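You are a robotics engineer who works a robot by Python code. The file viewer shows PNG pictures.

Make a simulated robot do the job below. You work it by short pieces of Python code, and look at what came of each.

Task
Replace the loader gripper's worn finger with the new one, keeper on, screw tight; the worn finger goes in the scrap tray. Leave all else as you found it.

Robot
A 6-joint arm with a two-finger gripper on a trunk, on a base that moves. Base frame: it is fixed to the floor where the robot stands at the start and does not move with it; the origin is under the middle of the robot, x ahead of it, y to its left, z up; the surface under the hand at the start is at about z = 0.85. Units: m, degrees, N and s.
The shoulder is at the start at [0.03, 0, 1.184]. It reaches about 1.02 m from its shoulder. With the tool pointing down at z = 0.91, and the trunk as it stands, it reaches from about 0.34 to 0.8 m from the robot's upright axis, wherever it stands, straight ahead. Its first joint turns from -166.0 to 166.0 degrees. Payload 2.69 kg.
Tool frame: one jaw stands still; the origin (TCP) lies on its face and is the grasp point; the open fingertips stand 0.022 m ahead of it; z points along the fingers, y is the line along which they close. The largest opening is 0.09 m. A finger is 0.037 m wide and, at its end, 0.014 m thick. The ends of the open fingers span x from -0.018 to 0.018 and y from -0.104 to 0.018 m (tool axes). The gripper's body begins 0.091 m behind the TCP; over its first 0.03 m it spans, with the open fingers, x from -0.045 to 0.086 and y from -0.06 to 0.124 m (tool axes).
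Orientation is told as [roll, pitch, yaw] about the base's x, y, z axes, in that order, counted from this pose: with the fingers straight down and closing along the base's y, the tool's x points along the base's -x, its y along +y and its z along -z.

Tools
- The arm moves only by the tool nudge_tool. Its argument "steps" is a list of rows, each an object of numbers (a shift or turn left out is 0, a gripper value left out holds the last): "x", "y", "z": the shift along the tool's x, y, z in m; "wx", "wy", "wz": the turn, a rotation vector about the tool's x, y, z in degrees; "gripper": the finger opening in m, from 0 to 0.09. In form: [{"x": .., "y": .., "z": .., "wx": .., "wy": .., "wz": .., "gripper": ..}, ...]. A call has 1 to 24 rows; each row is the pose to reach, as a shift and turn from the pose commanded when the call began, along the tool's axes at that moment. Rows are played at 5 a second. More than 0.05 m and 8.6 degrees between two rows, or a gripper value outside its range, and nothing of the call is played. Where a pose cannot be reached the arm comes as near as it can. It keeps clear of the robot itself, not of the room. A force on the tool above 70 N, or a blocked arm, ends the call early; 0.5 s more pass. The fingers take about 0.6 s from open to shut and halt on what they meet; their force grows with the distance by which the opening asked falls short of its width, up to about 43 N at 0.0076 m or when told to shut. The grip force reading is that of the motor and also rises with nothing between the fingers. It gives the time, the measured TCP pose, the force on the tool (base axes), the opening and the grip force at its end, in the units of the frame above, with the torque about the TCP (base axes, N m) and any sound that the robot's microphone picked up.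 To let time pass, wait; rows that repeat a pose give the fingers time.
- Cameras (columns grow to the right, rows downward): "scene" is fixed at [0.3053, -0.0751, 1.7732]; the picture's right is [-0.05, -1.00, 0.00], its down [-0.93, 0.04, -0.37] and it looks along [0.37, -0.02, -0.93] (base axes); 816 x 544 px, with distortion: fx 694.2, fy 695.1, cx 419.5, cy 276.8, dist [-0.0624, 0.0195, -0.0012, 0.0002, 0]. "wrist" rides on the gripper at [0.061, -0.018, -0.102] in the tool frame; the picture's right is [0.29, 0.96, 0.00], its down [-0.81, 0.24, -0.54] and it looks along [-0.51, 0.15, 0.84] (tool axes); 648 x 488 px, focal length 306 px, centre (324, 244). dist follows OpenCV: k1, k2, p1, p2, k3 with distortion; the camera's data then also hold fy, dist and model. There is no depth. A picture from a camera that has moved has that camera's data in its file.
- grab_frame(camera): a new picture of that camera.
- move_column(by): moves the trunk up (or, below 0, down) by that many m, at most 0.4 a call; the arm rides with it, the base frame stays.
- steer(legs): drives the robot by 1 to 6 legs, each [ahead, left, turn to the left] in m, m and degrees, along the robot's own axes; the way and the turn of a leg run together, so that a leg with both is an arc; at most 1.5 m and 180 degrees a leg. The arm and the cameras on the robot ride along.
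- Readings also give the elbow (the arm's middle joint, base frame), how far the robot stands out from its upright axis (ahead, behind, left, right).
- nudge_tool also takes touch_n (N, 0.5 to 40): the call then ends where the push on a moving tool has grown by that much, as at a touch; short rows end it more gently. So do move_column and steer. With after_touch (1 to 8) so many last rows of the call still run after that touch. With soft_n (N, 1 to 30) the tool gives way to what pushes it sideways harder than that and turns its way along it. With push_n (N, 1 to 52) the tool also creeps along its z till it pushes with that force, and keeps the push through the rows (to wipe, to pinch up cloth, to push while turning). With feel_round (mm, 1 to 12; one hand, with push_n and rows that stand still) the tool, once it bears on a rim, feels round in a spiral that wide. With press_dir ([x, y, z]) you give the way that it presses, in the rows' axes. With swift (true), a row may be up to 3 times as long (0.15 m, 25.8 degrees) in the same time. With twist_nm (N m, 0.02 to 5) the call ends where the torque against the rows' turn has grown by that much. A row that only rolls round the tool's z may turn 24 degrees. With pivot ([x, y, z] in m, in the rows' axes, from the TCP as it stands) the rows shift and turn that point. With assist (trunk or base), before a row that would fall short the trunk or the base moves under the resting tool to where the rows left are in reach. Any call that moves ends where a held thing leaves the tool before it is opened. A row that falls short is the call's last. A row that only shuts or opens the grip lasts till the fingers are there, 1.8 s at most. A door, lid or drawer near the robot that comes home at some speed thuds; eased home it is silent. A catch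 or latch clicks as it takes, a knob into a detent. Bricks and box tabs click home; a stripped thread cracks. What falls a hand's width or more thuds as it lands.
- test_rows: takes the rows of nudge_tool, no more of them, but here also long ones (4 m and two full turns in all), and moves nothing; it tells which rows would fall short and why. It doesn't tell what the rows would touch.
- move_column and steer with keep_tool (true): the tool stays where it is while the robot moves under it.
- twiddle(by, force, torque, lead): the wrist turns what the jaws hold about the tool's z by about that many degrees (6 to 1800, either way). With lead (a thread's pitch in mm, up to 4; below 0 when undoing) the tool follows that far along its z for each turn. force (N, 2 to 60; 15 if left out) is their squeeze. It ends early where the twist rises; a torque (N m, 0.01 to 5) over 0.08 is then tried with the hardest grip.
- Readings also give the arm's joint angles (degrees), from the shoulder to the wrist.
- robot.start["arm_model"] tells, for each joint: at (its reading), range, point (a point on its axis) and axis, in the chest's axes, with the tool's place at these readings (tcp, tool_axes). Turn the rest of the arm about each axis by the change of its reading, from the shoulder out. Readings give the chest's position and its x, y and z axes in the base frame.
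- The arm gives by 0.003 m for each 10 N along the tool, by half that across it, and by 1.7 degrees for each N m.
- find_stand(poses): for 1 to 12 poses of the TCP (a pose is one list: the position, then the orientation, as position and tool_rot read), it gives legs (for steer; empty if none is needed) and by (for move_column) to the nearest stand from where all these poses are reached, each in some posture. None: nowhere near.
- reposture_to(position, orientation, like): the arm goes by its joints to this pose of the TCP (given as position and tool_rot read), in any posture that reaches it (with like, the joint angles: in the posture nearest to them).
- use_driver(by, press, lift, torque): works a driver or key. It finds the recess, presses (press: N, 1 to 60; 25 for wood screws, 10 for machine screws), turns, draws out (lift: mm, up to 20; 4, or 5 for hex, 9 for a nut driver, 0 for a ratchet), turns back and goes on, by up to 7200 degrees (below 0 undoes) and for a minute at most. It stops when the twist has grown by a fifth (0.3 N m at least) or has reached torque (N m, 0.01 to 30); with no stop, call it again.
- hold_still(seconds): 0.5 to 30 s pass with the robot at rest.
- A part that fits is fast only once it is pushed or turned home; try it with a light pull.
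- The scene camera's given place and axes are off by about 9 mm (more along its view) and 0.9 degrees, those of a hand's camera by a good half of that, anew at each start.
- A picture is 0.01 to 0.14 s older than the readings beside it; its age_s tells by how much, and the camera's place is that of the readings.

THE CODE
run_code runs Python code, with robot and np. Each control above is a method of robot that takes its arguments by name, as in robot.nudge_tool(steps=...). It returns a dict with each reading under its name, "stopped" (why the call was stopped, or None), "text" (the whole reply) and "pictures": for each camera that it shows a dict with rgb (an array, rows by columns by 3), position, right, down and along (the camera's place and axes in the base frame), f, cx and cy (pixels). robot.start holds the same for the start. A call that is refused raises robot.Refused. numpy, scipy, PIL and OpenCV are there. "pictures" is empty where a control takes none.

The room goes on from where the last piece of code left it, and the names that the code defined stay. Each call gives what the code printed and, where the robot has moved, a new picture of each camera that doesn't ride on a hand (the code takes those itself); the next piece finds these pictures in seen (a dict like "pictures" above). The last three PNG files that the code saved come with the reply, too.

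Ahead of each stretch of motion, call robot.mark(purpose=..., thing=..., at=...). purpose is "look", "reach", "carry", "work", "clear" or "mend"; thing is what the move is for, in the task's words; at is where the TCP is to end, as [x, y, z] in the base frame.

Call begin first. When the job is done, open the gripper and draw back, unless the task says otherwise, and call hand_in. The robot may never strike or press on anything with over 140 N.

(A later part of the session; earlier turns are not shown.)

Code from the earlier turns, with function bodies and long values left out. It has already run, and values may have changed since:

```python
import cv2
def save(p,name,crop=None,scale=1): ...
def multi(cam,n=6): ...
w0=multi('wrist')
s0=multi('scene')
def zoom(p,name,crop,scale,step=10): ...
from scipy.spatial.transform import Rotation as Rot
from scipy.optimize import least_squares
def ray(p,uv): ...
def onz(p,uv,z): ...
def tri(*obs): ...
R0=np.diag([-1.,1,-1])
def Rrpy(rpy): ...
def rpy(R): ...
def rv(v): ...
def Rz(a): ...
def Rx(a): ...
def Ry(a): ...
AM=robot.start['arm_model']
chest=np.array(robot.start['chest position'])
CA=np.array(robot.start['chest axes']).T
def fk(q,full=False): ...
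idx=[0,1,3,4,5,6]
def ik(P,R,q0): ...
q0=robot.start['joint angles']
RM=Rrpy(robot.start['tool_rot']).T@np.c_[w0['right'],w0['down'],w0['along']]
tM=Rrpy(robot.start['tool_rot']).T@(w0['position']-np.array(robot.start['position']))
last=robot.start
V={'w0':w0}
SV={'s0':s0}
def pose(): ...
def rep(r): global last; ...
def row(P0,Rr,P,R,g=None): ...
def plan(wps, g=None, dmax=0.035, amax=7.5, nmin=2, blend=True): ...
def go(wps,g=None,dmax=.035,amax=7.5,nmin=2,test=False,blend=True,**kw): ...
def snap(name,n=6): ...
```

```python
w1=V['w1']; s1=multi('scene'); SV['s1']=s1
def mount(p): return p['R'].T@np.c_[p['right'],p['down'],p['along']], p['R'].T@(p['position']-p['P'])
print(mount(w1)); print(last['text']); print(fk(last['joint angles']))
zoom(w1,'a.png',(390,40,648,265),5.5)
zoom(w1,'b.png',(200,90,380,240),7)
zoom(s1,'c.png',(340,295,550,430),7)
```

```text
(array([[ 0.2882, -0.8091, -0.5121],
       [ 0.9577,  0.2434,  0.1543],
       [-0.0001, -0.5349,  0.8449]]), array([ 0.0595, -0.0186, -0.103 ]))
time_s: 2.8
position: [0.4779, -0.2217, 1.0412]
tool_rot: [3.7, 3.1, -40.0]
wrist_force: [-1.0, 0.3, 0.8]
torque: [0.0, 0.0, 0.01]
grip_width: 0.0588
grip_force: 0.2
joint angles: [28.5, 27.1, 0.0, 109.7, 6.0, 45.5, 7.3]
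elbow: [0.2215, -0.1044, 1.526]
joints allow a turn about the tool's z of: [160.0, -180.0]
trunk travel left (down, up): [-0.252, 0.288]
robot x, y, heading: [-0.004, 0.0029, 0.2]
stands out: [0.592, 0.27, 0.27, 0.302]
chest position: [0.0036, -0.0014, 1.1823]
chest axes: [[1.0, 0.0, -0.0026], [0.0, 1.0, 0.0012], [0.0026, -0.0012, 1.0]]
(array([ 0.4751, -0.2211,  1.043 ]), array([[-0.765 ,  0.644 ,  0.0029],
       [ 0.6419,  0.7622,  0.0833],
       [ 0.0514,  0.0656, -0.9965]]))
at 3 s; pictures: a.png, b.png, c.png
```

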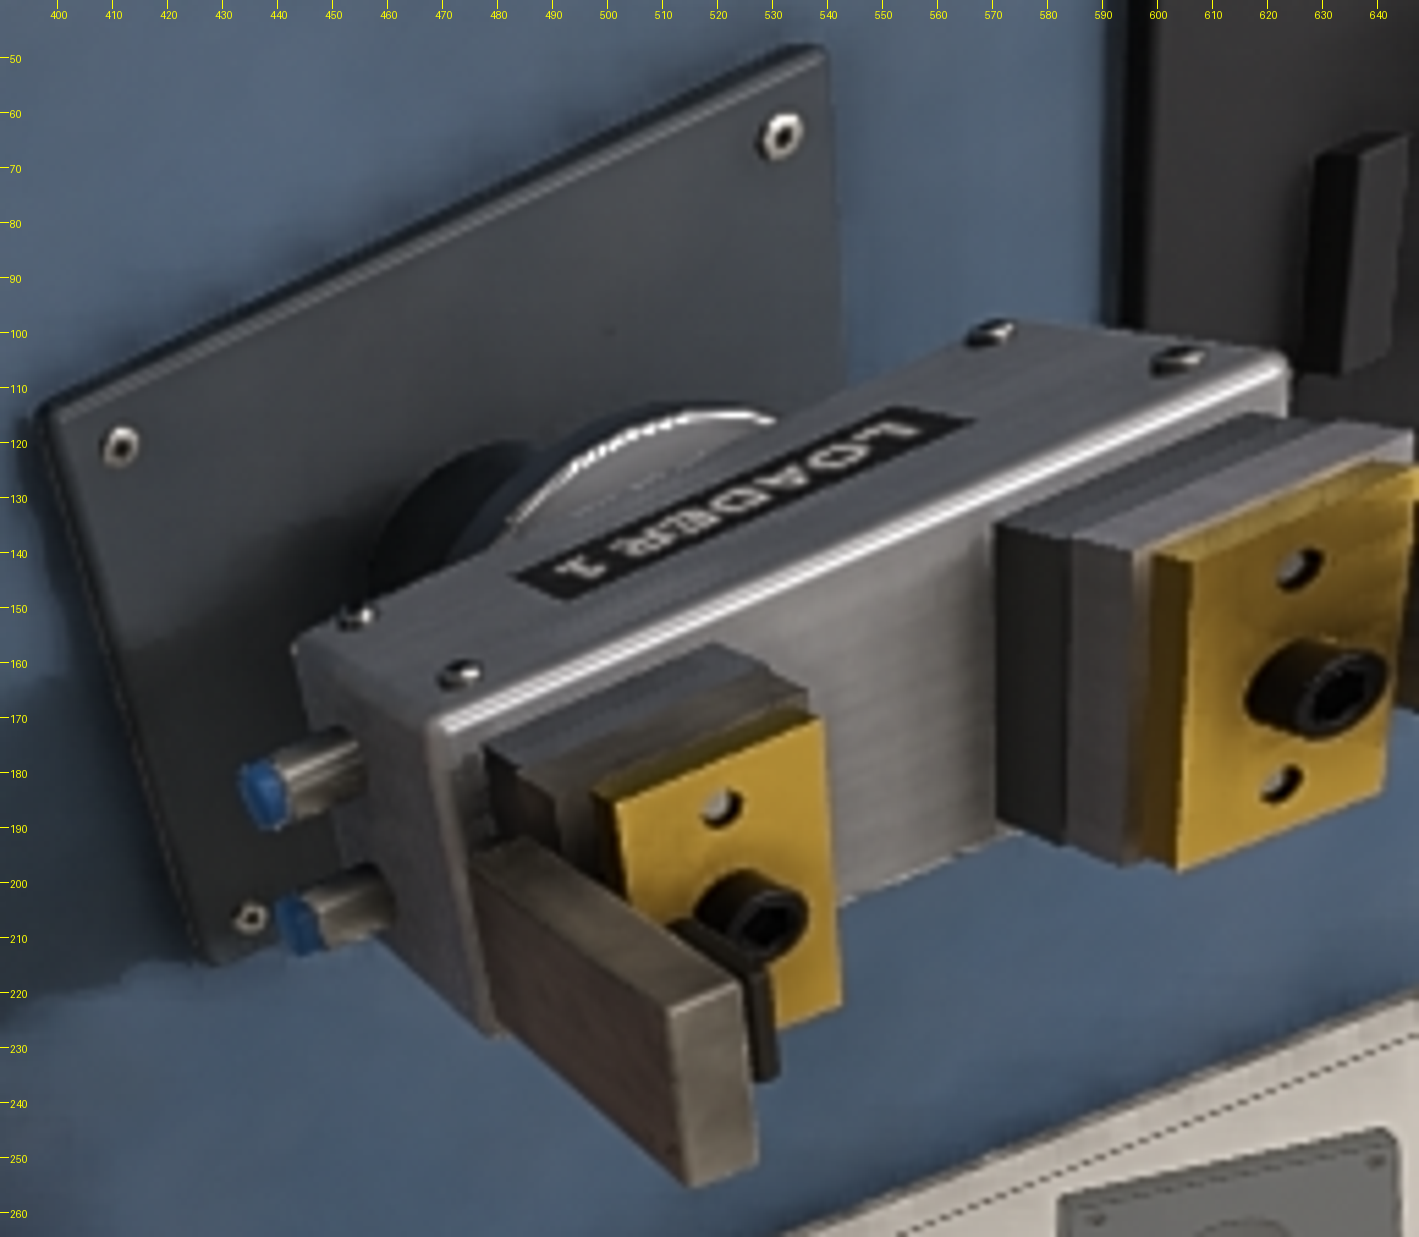

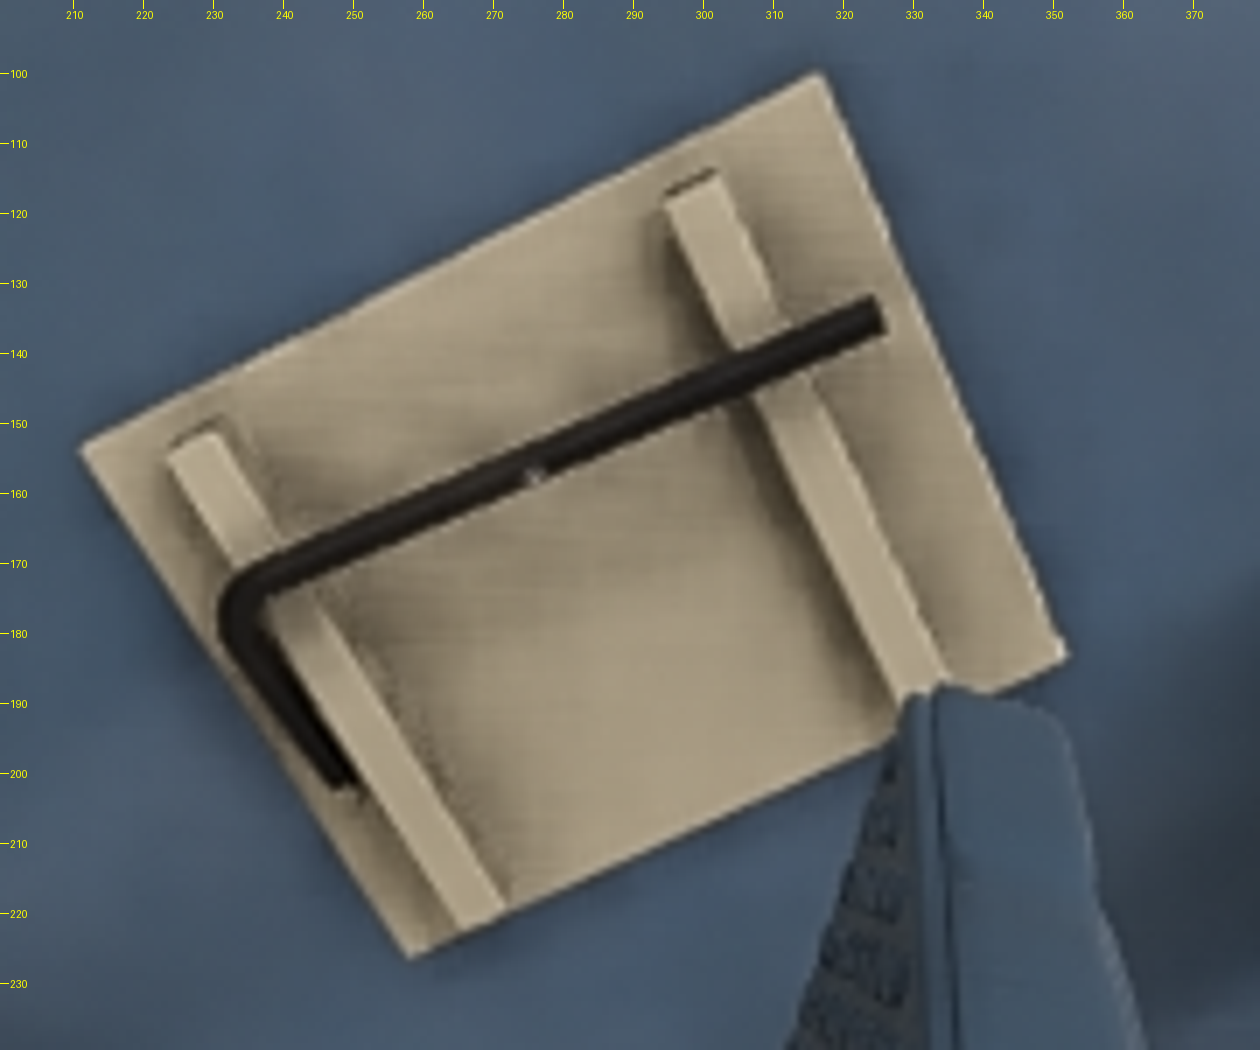

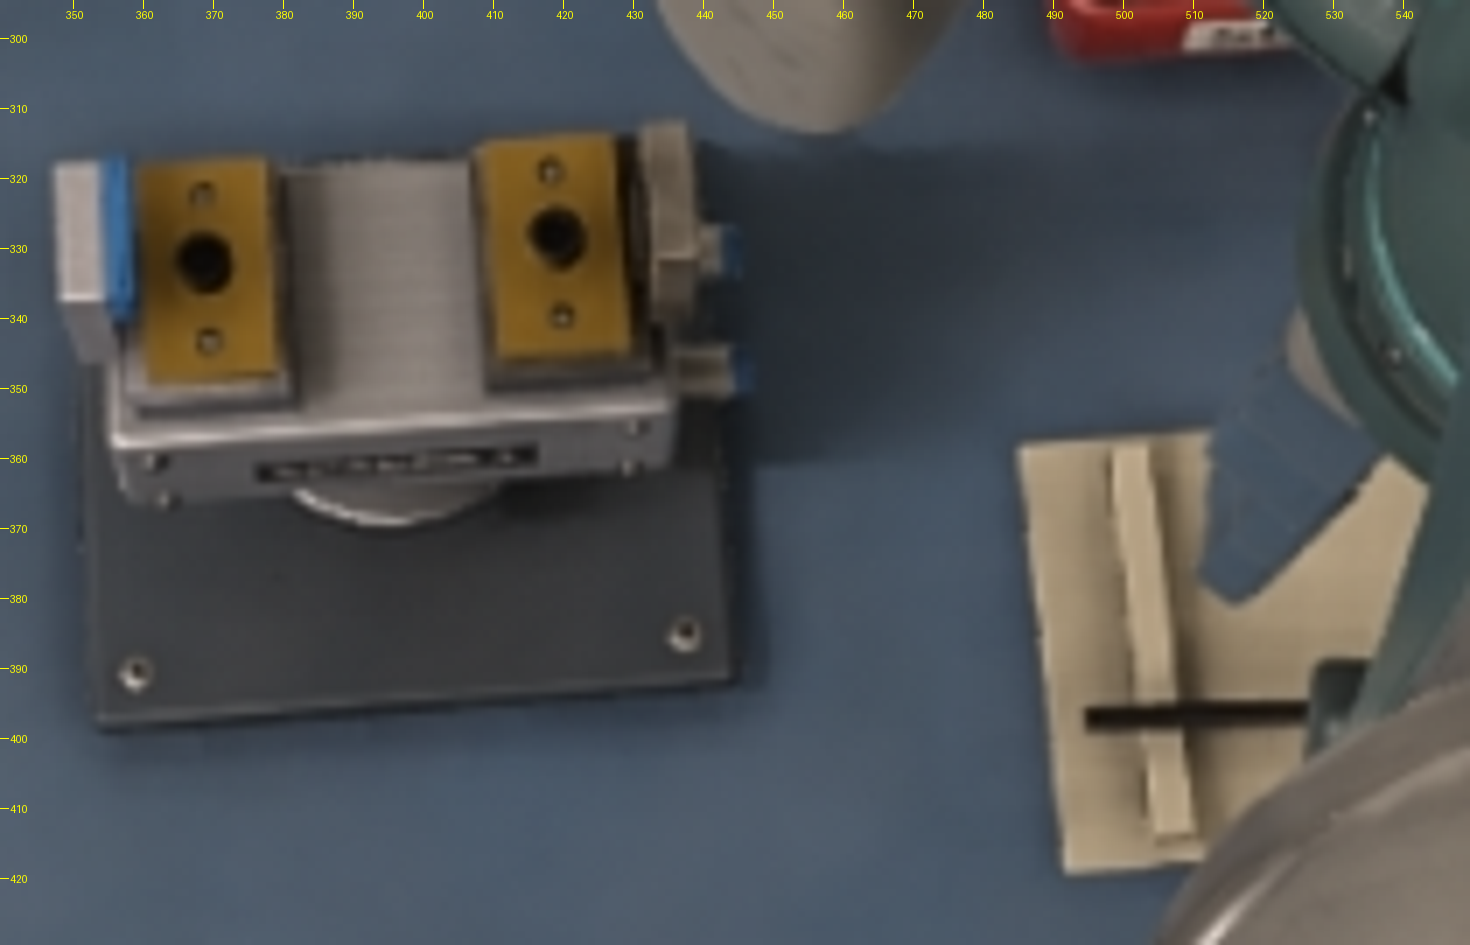

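```python
def enh(p,g=0.6,gain=1.5):
    q=dict(p); q['rgb']=(np.clip((p['rgb']/255.*gain),0,1)**g*255).astype(np.uint8); return q
zoom(enh(w1,.8,2),'a.png',(270,170,440,400),5.5)
zoom(enh(w1,.8,2),'b.png',(40,120,200,310),6)
print('wall foot',onz(w1,(184,0),0),onz(w1,(209,50),0))
print('table corner',onz(w1,(58,141),.85))
OBS={}
def ob(view,**kw):
    for k,uv in kw.items(): OBS[(view,k)]=uv
ob('w0',plateR=(360.7,149.6),plateL=(438.1,172.3),matR=(496.4,160.6),matL=(586.4,188.6),scrL=(434.4,247),scrR=(379.2,232.6),pLn=(438.4,233.6),pLf=(426.9,254.3),pRn=(382.8,219.3),pRf=(373.6,241),
   c1=(223,58.3),c2=(317.7,88.5),c3=(301,158.7),c4=(215.7,135),ktip=(307.5,113),kRa=(374.3,211.2),kRb=(396,216.4),kRc=(381.2,248.5),kLa=(430.8,225.2),kLd=(416.3,256.8),kLc=(434.3,261.3),hR=(475,263),hL=(505,270.5),plateLf=(438.5,257.8))
ob('w1',plateR=(411.5,121),plateL=(532,64.3),plateRf=(435.3,206.5),scrL=(631.7,165.6),scrR=(529,207),pLn=(625.8,142.8),pLf=(622.3,181.8),pRn=(520.7,186.2),
   c1=(210.5,153.2),c2=(316.5,99.5),c3=(352.3,183.3),c4=(258,226.7),ktip=(325.3,134.2),kRa=(501.4,185),kRb=(538.7,169.8),kRc=(542.6,222.3),kLa=(606,141.5),kLd=(603.5,198),kLc=(640.8,183.3))
ob('s',plateR=(437.4,384.8),plateL=(359,390.3),matR=(310.6,419.1),matL=(207.4,426.1),scrL=(368.5,331.3),scrR=(419,327.8),pLn=(369.3,343.1),pLf=(368.3,322.2),pRn=(419.6,339.6),pRf=(418,318.9),
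   c2=(491.4,419.3),c3=(484.8,358),ktip=(494.4,397.1),kRa=(429.4,344.4),kRb=(410.4,345.6),kRc=(408.3,314.6),kLa=(379,347.9),kLd=(377.3,316.9),hR=(275,316.5),hL=(238,319),matRf=(308.5,306.4),matLf=(210.6,313.2))
for n in ('plateR','plateL','scrR','pRn','c1','c2','ktip'): print(n,tri((w0,OBS[('w0',n)]),(w1,OBS[('w1',n)])))
```

```text
wall foot [ 0.1489 -0.4328  0.    ] [ 0.2796 -0.4372  0.    ]
table corner [ 0.3898 -0.424   0.85  ]
plateR (array([ 0.5035, -0.1305,  0.8545]), [0.0012, 0.0012])
plateL (array([ 0.4988, -0.0293,  0.8675]), [0.0014, 0.0014])
scrR (array([ 0.5469, -0.1087,  0.981 ]), [0.001, 0.001])
pRn (array([ 0.5349, -0.1086,  0.9741]), [0.001, 0.001])
c1 (array([ 0.4543, -0.3106,  0.8502]), [0.0012, 0.0012])
c2 (array([ 0.4763, -0.1992,  0.6178]), [0.0007, 0.0007])
ktip (array([ 0.4895, -0.2066,  0.8116]), [0.0002, 0.0002])
at 3 s; pictures: a.png, b.png
```

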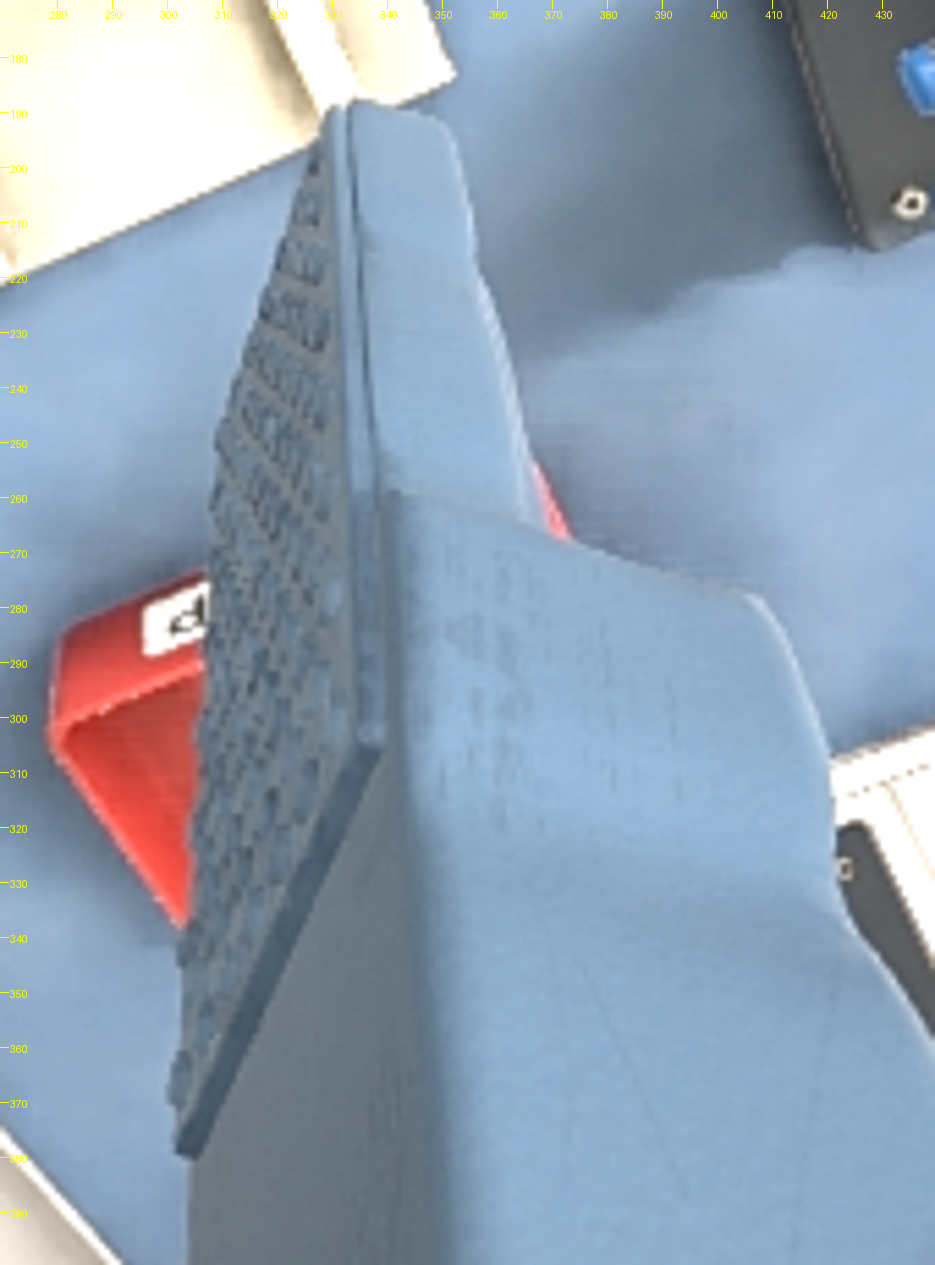

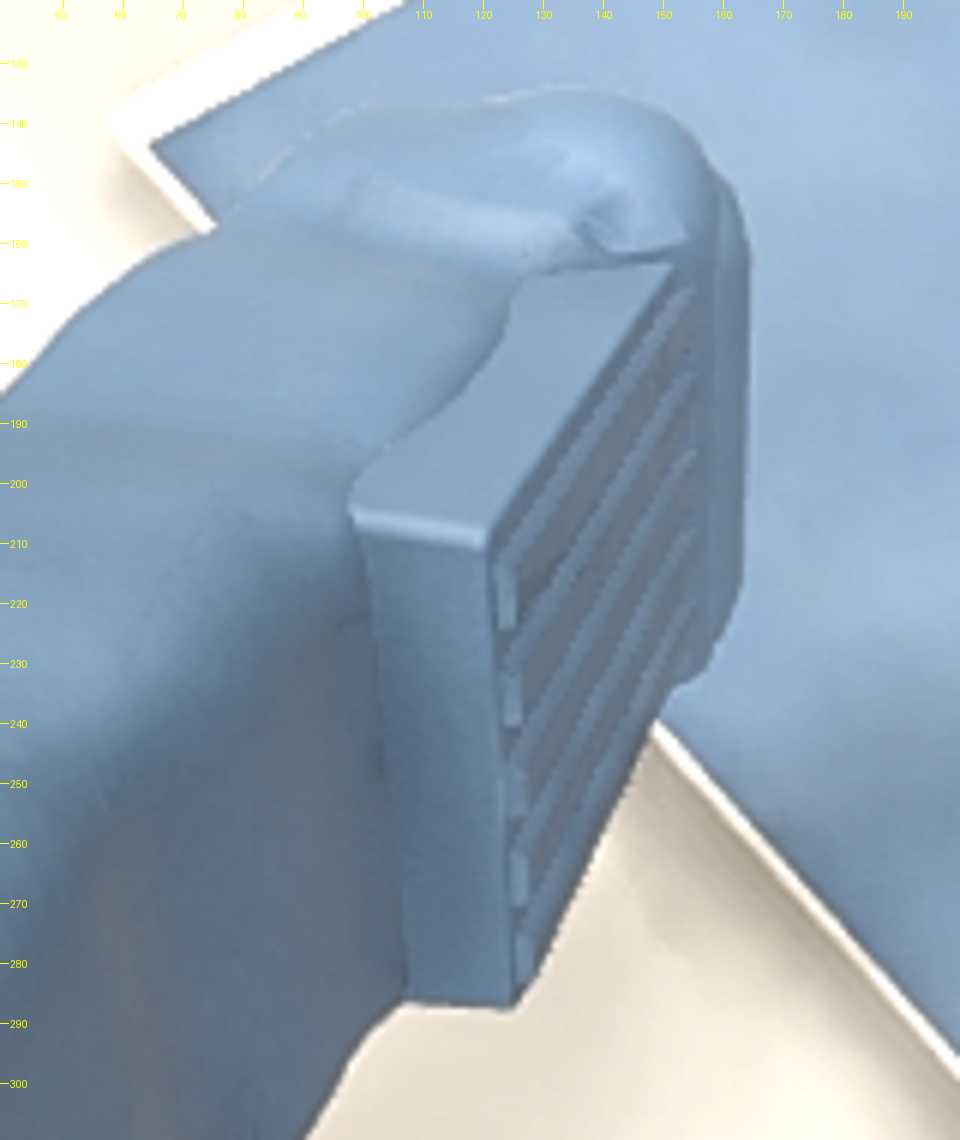

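```python
CMD=[np.array([0.478,-0.222,1.04]),Rx(5)@Rz(-40)@R0]
w1['C']=(CMD[0].copy(),CMD[1].copy()); w0['C']=(w0['P'],w0['R'])
def meas(): return np.array(last['position']),Rrpy(last['tool_rot'])
def pose(): return CMD[0].copy(),CMD[1].copy()
def go(wps,g=None,dmax=.035,amax=7.5,nmin=2,test=False,blend=True,**kw):
    pl=plan(wps,g,dmax,amax,nmin,blend); P0,Rr=pose()
    if test:
        st=max(1,int(np.ceil(len(pl)/24))); print(len(pl),robot.test_rows(steps=[row(P0,Rr,*x) for x in pl[::-1][::st][::-1]])['text']); return
    nch=int(np.ceil(len(pl)/24)); sz=int(np.ceil(len(pl)/nch))
    for c in range(nch):
        ch=pl[c*sz:(c+1)*sz]
        r=robot.nudge_tool(steps=[row(P0,Rr,*x) for x in ch],**kw)
        P0,Rr=ch[-1][:2]
        if r['stopped']: break
    rep(r)
    if r['stopped'] or 'push_n' in kw or 'soft_n' in kw: CMD[:]=meas()
    else: CMD[:]=[P0,Rr]
    m=meas(); print('   meas-cmd mm',((m[0]-CMD[0])*1000).round(1),'deg',np.degrees(Rot.from_matrix(m[1]@CMD[1].T).as_rotvec()).round(2))
    return r
def snap(name,n=6):
    p=multi('wrist',n); p['P'],p['R']=meas(); p['C']=pose(); p['q']=last['joint angles']; V[name]=p; return p
go([([0.482,-0.256,0.945],Rx(15)@Rz(-85)@R0)],g=0.025)
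save(snap('w2'),'a.png',scale=2); print(mount(V['w2']))
```

```text
{'time_s': 4.9, 'stopped': None, 'position': [0.4815, -0.255, 0.945], 'tool_rot': [1.4, 15.1, -85.1], 'wrist_force': [0.0, 0.2, -0.4], 'torque': [-0.02, -0.02, 0.0], 'grip_width': 0.026, 'grip_force': 0.0, 'joint angles': [35.2, 41.5, 0.0, 103.2, 17.5, 45.3, 36.6]}
   ["joints allow a turn about the tool's z of: [130.0, -210.0]"]
   meas-cmd mm [-0.5  1.  -0. ] deg [ 0.16 -0.05 -0.29]
(array([[ 0.2878, -0.8078, -0.5144],
       [ 0.9577,  0.2441,  0.1524],
       [ 0.0025, -0.5365,  0.8439]]), array([ 0.061 , -0.0171, -0.1052]))
at 5 s; pictures: scene, a.png
```

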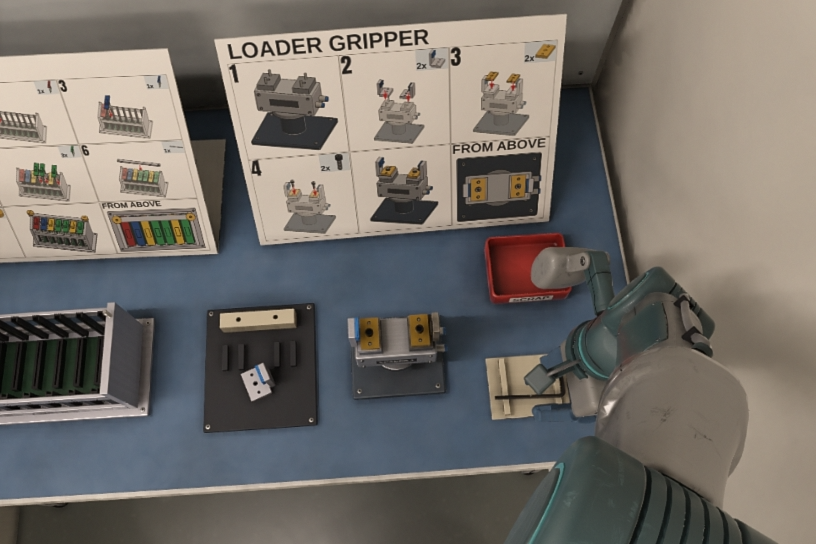

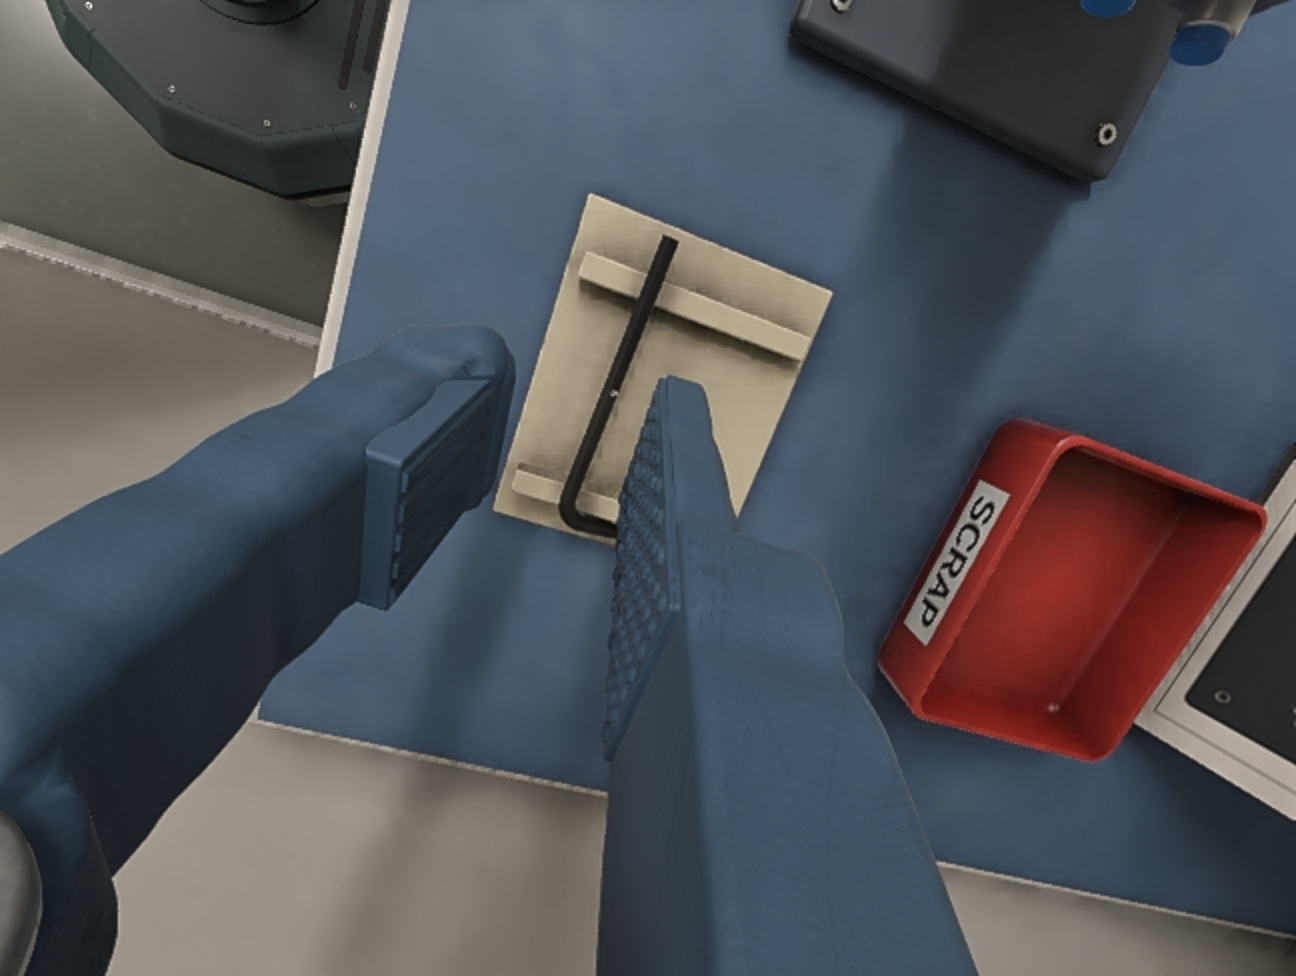

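```python
w2=V['w2']; s2=multi('scene'); SV['s2']=s2
zoom(enh(w2,.7,1.1),'a.png',(235,85,425,285),6.5)
zoom(w2,'b.png',(380,0,648,110),5.5)
zoom(s2,'c.png',(475,220,735,430),5.8)
```

```text
at 5 s; pictures: a.png, b.png, c.png
```

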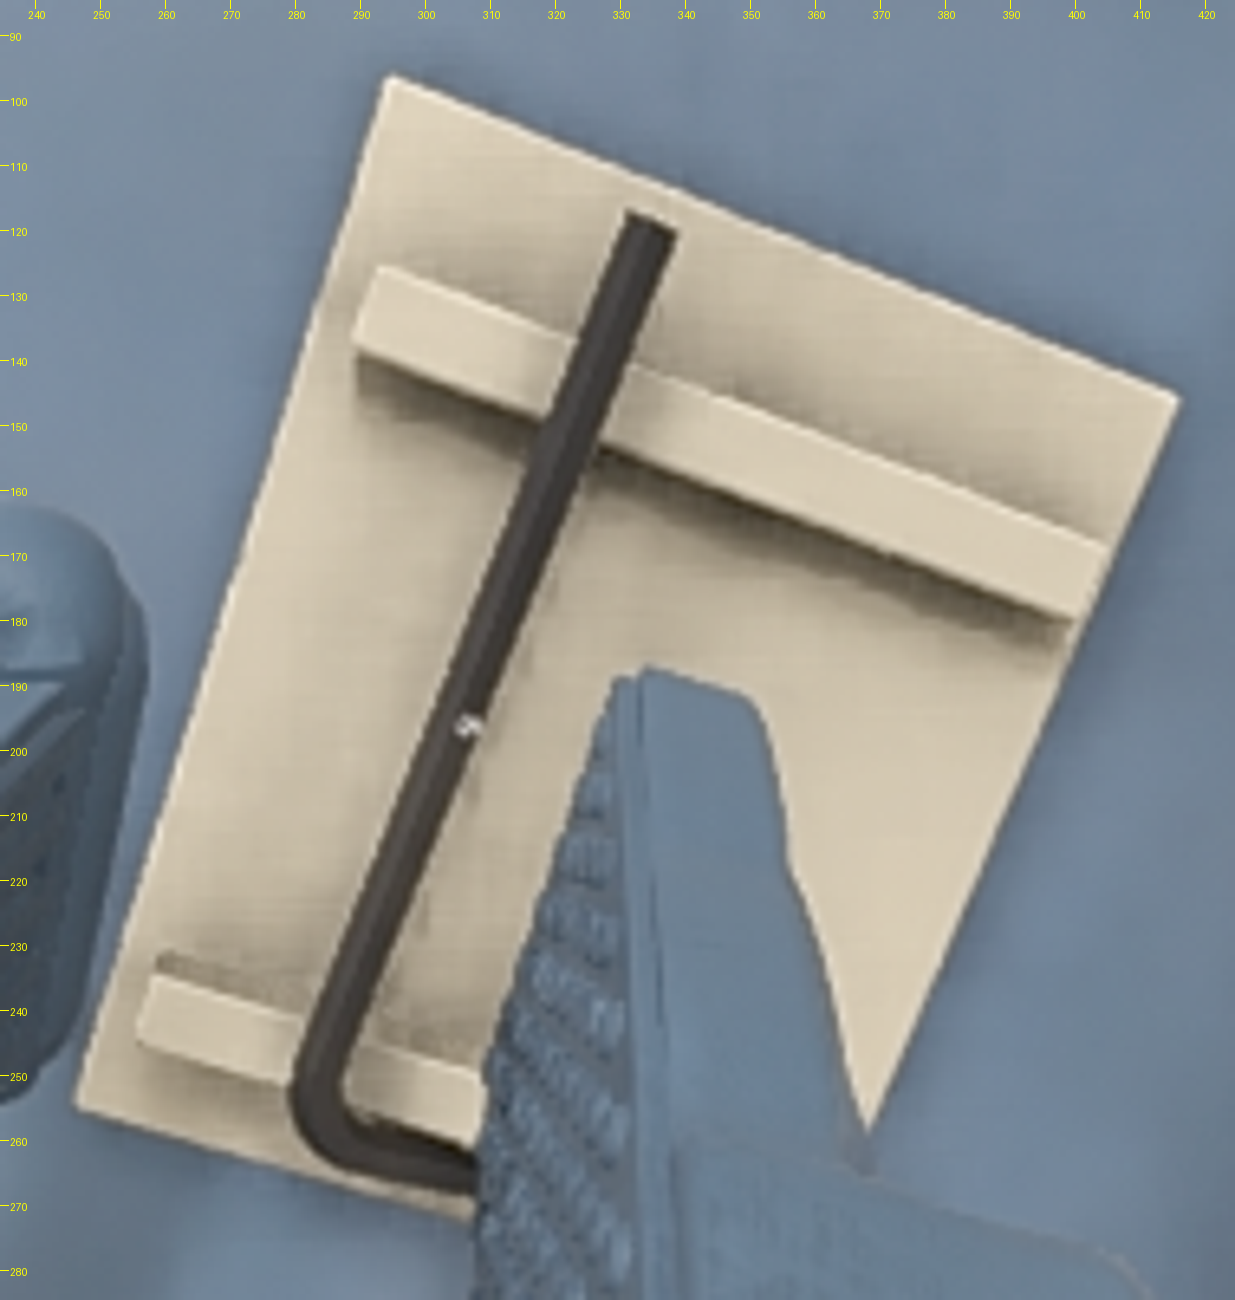

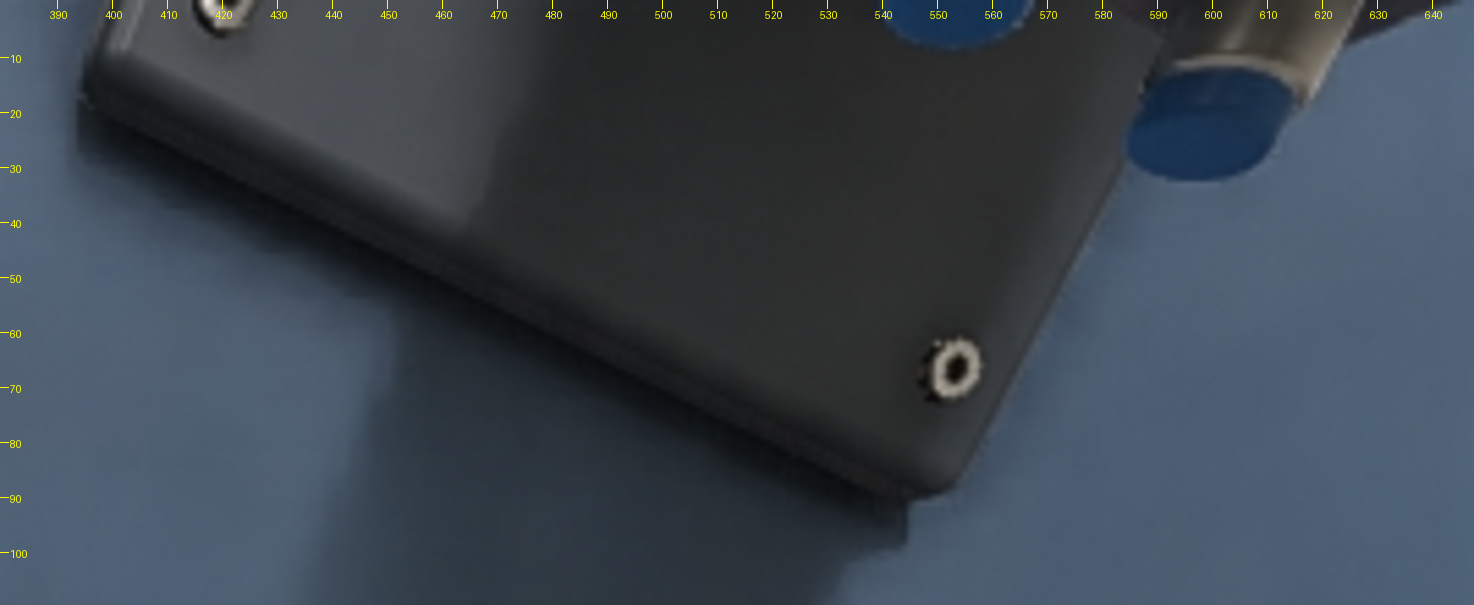

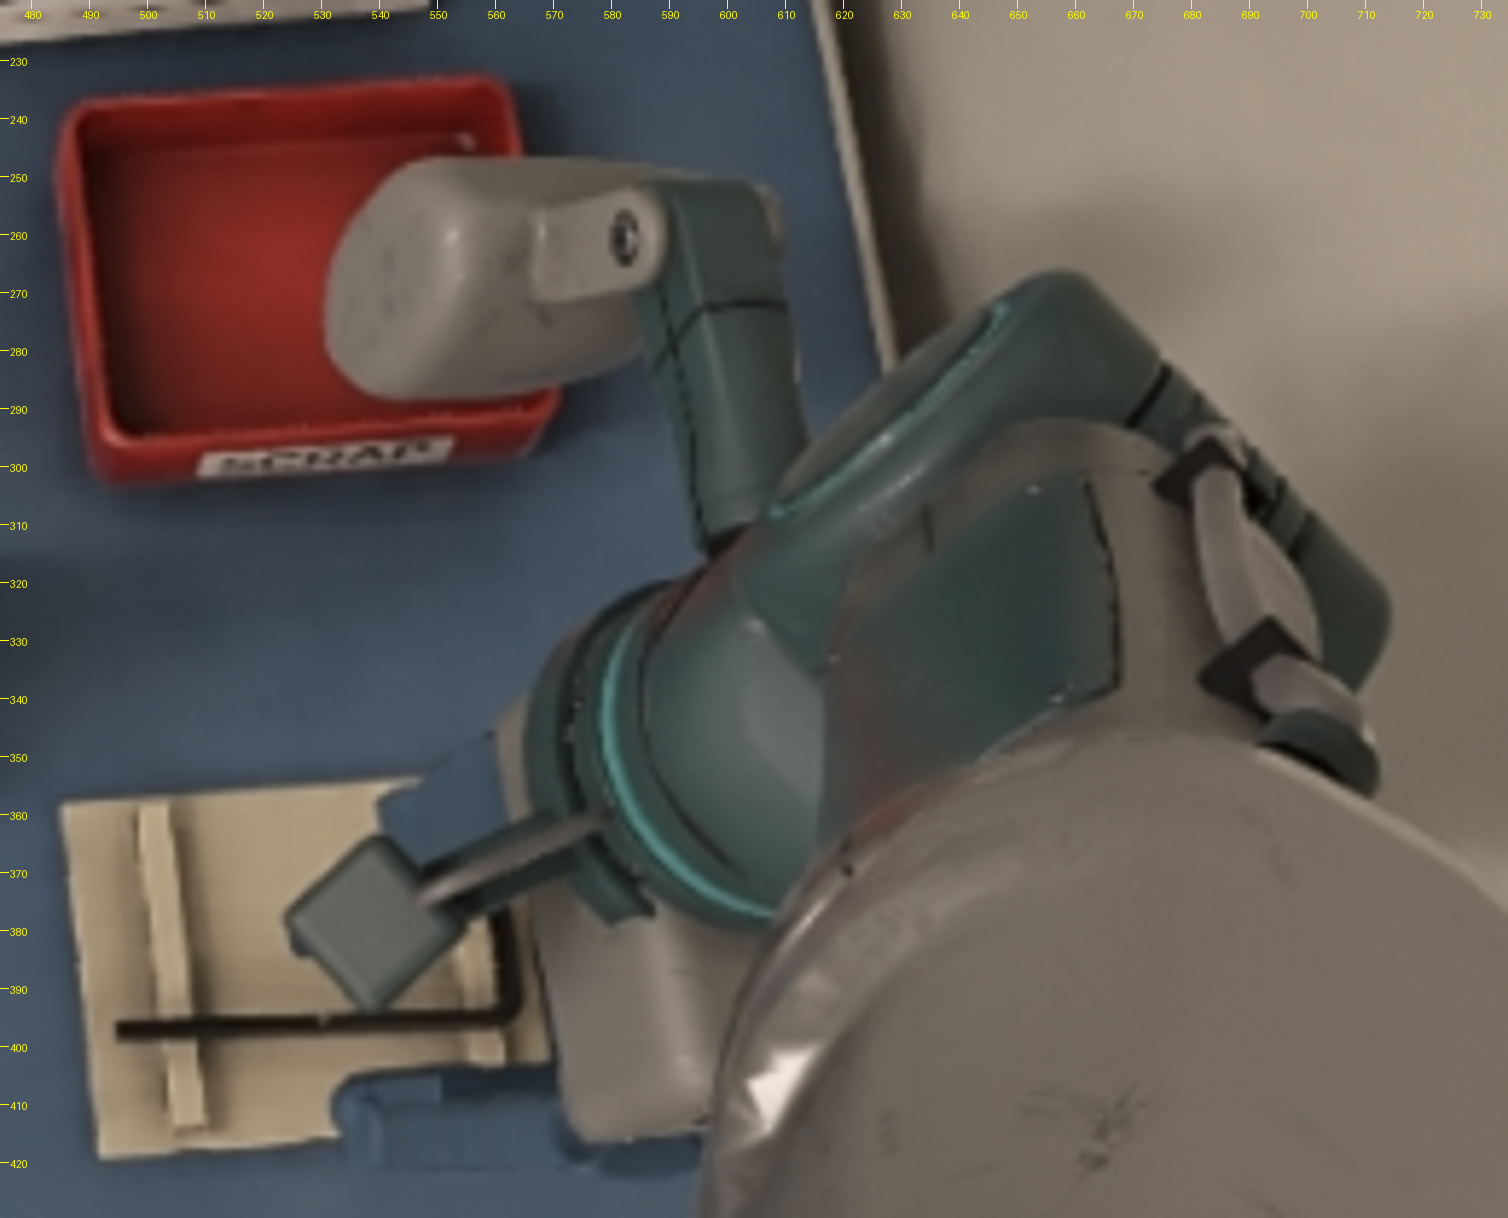

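```python
ob('w2',c1=(245.7,254.7),c2=(293.9,95.6),c3=(416.3,145.8),ktip=(334.7,118.3),k5=(306.6,196.1),plateR=(420.8,0.0),plateRf=(553.3,66.5),r1a=(292.6,125.0),r1b=(288.6,137.2),r1c=(405,168.6),r1d=(399.7,180),r2a=(258.5,234.3),r2b=(255.5,244.5))
ob('w1',k5=(275.7,157.5),r1a=(302.2,114.4),r1b=(294.5,118),r2a=(230,151),r2b=(223.2,154.4))
ob('w0',k5=(265.9,99.6),r1a=(302.6,89.3),r1b=(295.9,87.2),r1c=(288.3,154),r1d=(282.3,152.3),r2a=(238.6,69),r2b=(231.8,67.2))
ob('s',k5=(530.4,395.2),r1a=(504.4,413.7),r1b=(510,413.3),r1c=(498.2,358.3),r1d=(503.5,358))
RM0=np.mean([mount(V[k])[0] for k in ('w0','w1','w2')],0); RM0=Rot.from_matrix(RM0).as_matrix(); tM0=np.array([.0603,-.0178,-.103])
def projw(Rc,tc,X):
    c=(np.atleast_2d(X)-tc)@Rc; return np.c_[324+306.5*c[:,0]/c[:,2],244+306.5*c[:,1]/c[:,2]]
def projs(Rc,tc,X):
    c=(np.atleast_2d(X)-tc)@Rc; x=c[:,0]/c[:,2];y=c[:,1]/c[:,2];r2=x*x+y*y;k1,k2,p1,p2,_=s0['dist'];f=1+k1*r2+k2*r2*r2
    return np.c_[419.5+694.2*(x*f+2*p1*x*y+p2*(r2+2*x*x)),276.8+695.1*(y*f+p1*(r2+2*y*y)+2*p2*x*y)]
RS0=Rot.from_matrix(np.c_[s0['right'],s0['down'],s0['along']]).as_matrix()
def ests(p):
    Rc=Rot.from_matrix(np.c_[p['right'],p['down'],p['along']]).as_matrix()@RM0.T
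    return [(p['P'],p['R']),(p['position']-Rc@tM0,Rc),p['C']]
def prior(p):
    e=ests(p)[:2]; return np.mean([a for a,b in e],0),Rot.from_matrix(np.array([b for a,b in e])).mean().as_matrix()
PAD=np.array([(329.5,188.5),(308.3,249),(301,378),(335,304.5)])
SAMEZ=[('c1','c2','c3','c4'),('plateR','plateL','plateRf','plateLf'),('matR','matL','matRf','matLf'),('scrL','scrR'),('kRa','kRb','kRc','kLa','kLc','kLd','pLn','pLf','pRn','pRf'),('hR','hL'),('r1a','r1b','r1c','r1d','r2a','r2b')]
CAL={}; PT={}; ZFIX={}
from scipy.sparse import lil_matrix
def BA(usepad=True,verbose=True):
    names=sorted({k for v,k in OBS}); views=sorted({v for v,k in OBS if v!='s'})
    pr={v:prior(V[v]) for v in views}
    X0=[]
    for n in names:
        if n in PT: X0.append(PT[n]); continue
        v=[v for v,k in OBS if k==n][0]; X0.append(onz(s0 if v=='s' else V[v],OBS[(v,n)],.89))
    nv=len(views); x0=np.r_[np.zeros(12),.016,-.02,np.zeros(6*nv),np.ravel(X0)]
    ix={v:[names.index(k) for vv,k in OBS if vv==v] for v in views+['s']}; uv={v:np.array([OBS[(vv,k)] for vv,k in OBS if vv==v]) for v in views+['s']}
    def unpack(x):
        Rm=RM0@rv(x[:3]);tm=tM0+x[3:6]/1e3;Rs=RS0@rv(x[6:9]);ts=s0['position']+x[9:12]/1e3
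        T={v:(pr[v][0]+x[17+6*i:20+6*i]/1e3,rv(x[14+6*i:17+6*i])@pr[v][1]) for i,v in enumerate(views)}
        return Rm,tm,Rs,ts,T,x[14+6*nv:].reshape(-1,3)
    def f(x,show=False):
        Rm,tm,Rs,ts,T,X=unpack(x); r=[]
        for v in views+['s']:
            e=(projs(Rs,ts,X[ix[v]]) if v=='s' else projw(T[v][1]@Rm,T[v][0]+T[v][1]@tm,X[ix[v]]))-uv[v]
            if show: print(v,'rms %.2f'%np.sqrt((e**2).mean()),[(names[i],ee.round(1)) for i,ee in zip(ix[v],e) if np.abs(ee).max()>1.0])
            r.append(e.ravel()/.4)
        r+=[x[:3]/.4,x[3:6]/4,x[6:9]/.8,x[9:12]/9,x[14:14+6*nv]/np.tile([.12]*3+[.8]*3,nv)]
        for g in SAMEZ:
            z=X[[names.index(k) for k in g if k in names],2]; r.append((z-z.mean())/.0002)
        for k,(z,s) in ZFIX.items(): r.append([(X[names.index(k),2]-z)/s])
        w,zr=x[12:14]; e=projw(Rm,tm,np.array([[w,0,.022],[-w,0,.022],[-w,0,zr],[w,0,zr]]))-PAD
        if show: print('pad',w,zr,e.round(1).ravel())
        r.append(e.ravel()/(1.5 if usepad else 1000))
        r.append((X[:,2]-.89)/1)
        return np.concatenate(r)
    s=least_squares(f,x0,x_scale='jac',loss='soft_l1',f_scale=3); Rm,tm,Rs,ts,T,X=unpack(s.x)
    CAL.update(Rm=Rm,tm=tm,Rs=Rs,ts=ts,T=T); PT.update(dict(zip(names,X)))
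    sd=np.sqrt(np.diag(np.linalg.pinv(s.jac.T@s.jac,rcond=1e-16)))
    if verbose:
        f(s.x,True); print('mount',s.x[:6].round(2),sd[:6].round(2),'scene',s.x[6:12].round(2),'cost',s.cost)
        for v in views: print(v,[((T[v][0]-a)*1e3).round(1) for a,b in ests(V[v])],np.degrees(Rot.from_matrix(T[v][1]@V[v]['C'][1].T).as_rotvec()).round(2))
    CAL['sd']=dict(zip(names,sd[14+6*nv:].reshape(-1,3)))
BA(False); print(PT['c1'],PT['scrR'])
BA(True)
for k in PT: print(k,PT[k],(CAL['sd'][k]*1e3).round(1))
```

```text
w0 rms 0.23 [('kLd', array([-1.2, -0.2]))]
w1 rms 0.17 []
w2 rms 0.13 []
s rms 0.16 []
pad 0.014728522219389846 -0.051757605661188075 [ -0.3  -6.5   2.5 -10.6  -0.2   1.4  -1.3  -1.4]
mount [-0.11  0.09 -0.08 -0.24  1.86  0.52] [0.19 0.23 0.33 1.29 1.3  3.58] scene [ -0.88   0.74   0.4    3.66 -12.53   2.62] cost 22.613205442874982
w0 [array([ 0.8,  0.3, -0.2]), array([-0.8, -0. ,  0.1]), array([ 0.8,  0.3, -0.2])] [-0.04  0.03 -0.1 ]
w1 [array([ 0. , -0.5,  0.1]), array([-0. ,  0.3,  0.2]), array([-0.1, -0.2,  1.3])] [-0.09 -0.08 -0.06]
w2 [array([0.3, 0. , 1.1]), array([-0.3,  0. , -1.2]), array([-0.2,  1. ,  1.1])] [ 0.12  0.   -0.21]
[ 0.4547 -0.3064  0.8578] [ 0.5457 -0.1081  0.9839]
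w0 rms 0.23 [('kLd', array([-1.2, -0.2]))]
w1 rms 0.17 []
w2 rms 0.14 []
s rms 0.17 []
pad 0.014849209369408253 -0.044464165996752764 [-0.3  0.6  1.5 -1.7  0.1  1.2 -0.8 -1.3]
mount [-0.23  0.3  -0.07  0.4   1.31  7.39] [0.18 0.21 0.29 1.3  0.59 2.34] scene [ -0.76   0.51   0.38   1.35 -14.42  -3.39] cost 27.63082631810225
w0 [array([ 0.9,  0.8, -0.1]), array([-0.8,  0.5,  0.3]), array([ 0.9,  0.8, -0.1])] [-0.03 -0.01 -0.1 ]
w1 [array([ 0.1, -0.4,  0. ]), array([0.1, 0.5, 0.2]), array([ 0. , -0.1,  1.2])] [-0.06 -0.04 -0.07]
w2 [array([ 0.1, -0.6,  1. ]), array([-0.4, -0.6, -1.3]), array([-0.4,  0.4,  1. ])] [ 0.11  0.01 -0.21]
c1 [ 0.4549 -0.3047  0.8516] [1.1 1.1 3.4]
c2 [ 0.453  -0.1988  0.8516] [1.  0.8 3.4]
c3 [ 0.5361 -0.1972  0.8516] [1.3 0.8 3.4]
c4 [ 0.5381 -0.3034  0.8516] [1.3 1.1 3.4]
hL [0.6015 0.1334 0.8781] [2.8 2.6 4. ]
hR [0.6023 0.0834 0.8781] [2.6 2.3 4. ]
k5 [ 0.4787 -0.2503  0.8681] [1.1 1.  4.7]
kLa [ 0.5254 -0.059   0.9727] [1.6 1.2 3. ]
kLc [ 0.5637 -0.0356  0.9727] [1.8 1.4 3. ]
kLd [ 0.5639 -0.0578  0.9727] [1.7 1.3 3. ]
kRa [ 0.5264 -0.1187  0.9727] [1.4 0.9 3. ]
kRb [ 0.5262 -0.0966  0.9727] [1.4 1.  3. ]
kRc [ 0.5648 -0.0958  0.9727] [1.6 1.1 3. ]
ktip [ 0.4787 -0.2032  0.8679] [1.1 0.7 3.7]
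matL [0.463  0.1741 0.8584] [2.6 2.8 3.8]
matLf [0.6185 0.1768 0.8583] [3.1 3.  3.9]
matR [0.4652 0.0385 0.8583] [1.9 1.9 3.8]
matRf [0.621  0.041  0.8583] [2.5 2.1 3.9]
pLf [ 0.5575 -0.0471  0.9727] [1.7 1.3 3. ]
pLn [ 0.5316 -0.0475  0.9727] [1.6 1.2 3. ]
pRf [ 0.5585 -0.107   0.9727] [1.5 1.  3. ]
pRn [ 0.5325 -0.1076  0.9726] [1.4 0.9 3. ]
plateL [ 0.4994 -0.0257  0.8609] [1.6 1.4 3.2]
plateLf [0.6186 0.0391 0.8609] [2.4 2.1 3.2]
plateR [ 0.5012 -0.1302  0.8609] [1.2 0.9 3.2]
plateRf [ 0.5915 -0.1279  0.8609] [1.7 1.2 3.2]
r1a [ 0.4576 -0.2148  0.8612] [1.  0.8 3.3]
r1b [ 0.4577 -0.2221  0.8612] [1.  0.8 3.3]
r1c [ 0.5319 -0.2136  0.8612] [1.2 0.8 3.3]
r1d [ 0.5319 -0.2211  0.8612] [1.2 0.8 3.3]
r2a [ 0.4588 -0.285   0.8612] [1.  1.  3.3]
r2b [ 0.4591 -0.2921  0.8612] [1.  1.  3.3]
scrL [ 0.5446 -0.0473  0.9777] [1.7 1.3 3. ]
scrR [ 0.5453 -0.1069  0.9778] [1.5 1.  3. ]
at 5 s; pictures: none, as the robot has not moved
```

```python
OBS[('w0','matRf')]=OBS.pop(('w0','plateLf')); PT.pop('plateLf')
BA(True,False)
def cam(v):
    if v=='s' or v in SV:
        p=dict(SV.get(v,s0)); R=CAL['Rs']; t=CAL['ts']
    elif v=='tool':
        p=dict(w0); R=CAL['Rm']; t=CAL['tm']
    else:
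        p=dict(V[v]); P,Rt=CAL['T'].get(v) or prior(V[v]); R=Rt@CAL['Rm']; t=P+Rt@CAL['tm']
    p.update(position=t,right=R[:,0],down=R[:,1],along=R[:,2]); return p
def proj(v,X):
    p=cam(v); R=np.c_[p['right'],p['down'],p['along']]
    return (projs if 'dist' in p else projw)(R,p['position'],np.array(X,float))
def onplane(p,uv,ax,val):
    o,d=ray(p,uv); return o+d*(val-o[ax])/d[ax]
zoom(enh(w2,.8,2),'a.png',(150,150,280,320),7)
# side bracket in tool frame from three scene views
def toolcam(sv,wv):
    p=cam(sv); P,R=CAL['T'][wv]
    p.update(position=R.T@(p['position']-P),right=R.T@p['right'],down=R.T@p['down'],along=R.T@p['along']); return p
zoom(s1,'b.png',(420,220,580,340),6)
zoom(s0,'c.png',(360,250,520,380),6)
print('bolt',tri((toolcam('s0','w0'),(417.5,309.3)),(toolcam('s1','w1'),(482,269.5)),(toolcam('s2','w2'),(582.3,260.5))))
print('short tip',tri((cam('w0'),(224,113)),(cam('w1'),(248.8,201.7))))
print('wall foot',onz(cam('w1'),(184,0),0),onz(cam('w1'),(209,50),0),onz(cam('w2'),(0,111),0),onz(cam('w2'),(160,162),0))
```

```text
bolt (array([ 0.0143,  0.0889, -0.1634]), [0.0006, 0.0009, 0.0003])
short tip (array([ 0.5077, -0.295 ,  0.8599]), [0.0001, 0.0001])
wall foot [ 0.1601 -0.4272  0.    ] [ 0.2897 -0.4314  0.    ] [-0.3525 -0.4468  0.    ] [ 0.0917 -0.4326  0.    ]
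at 5 s; pictures: a.png, b.png, c.png
```

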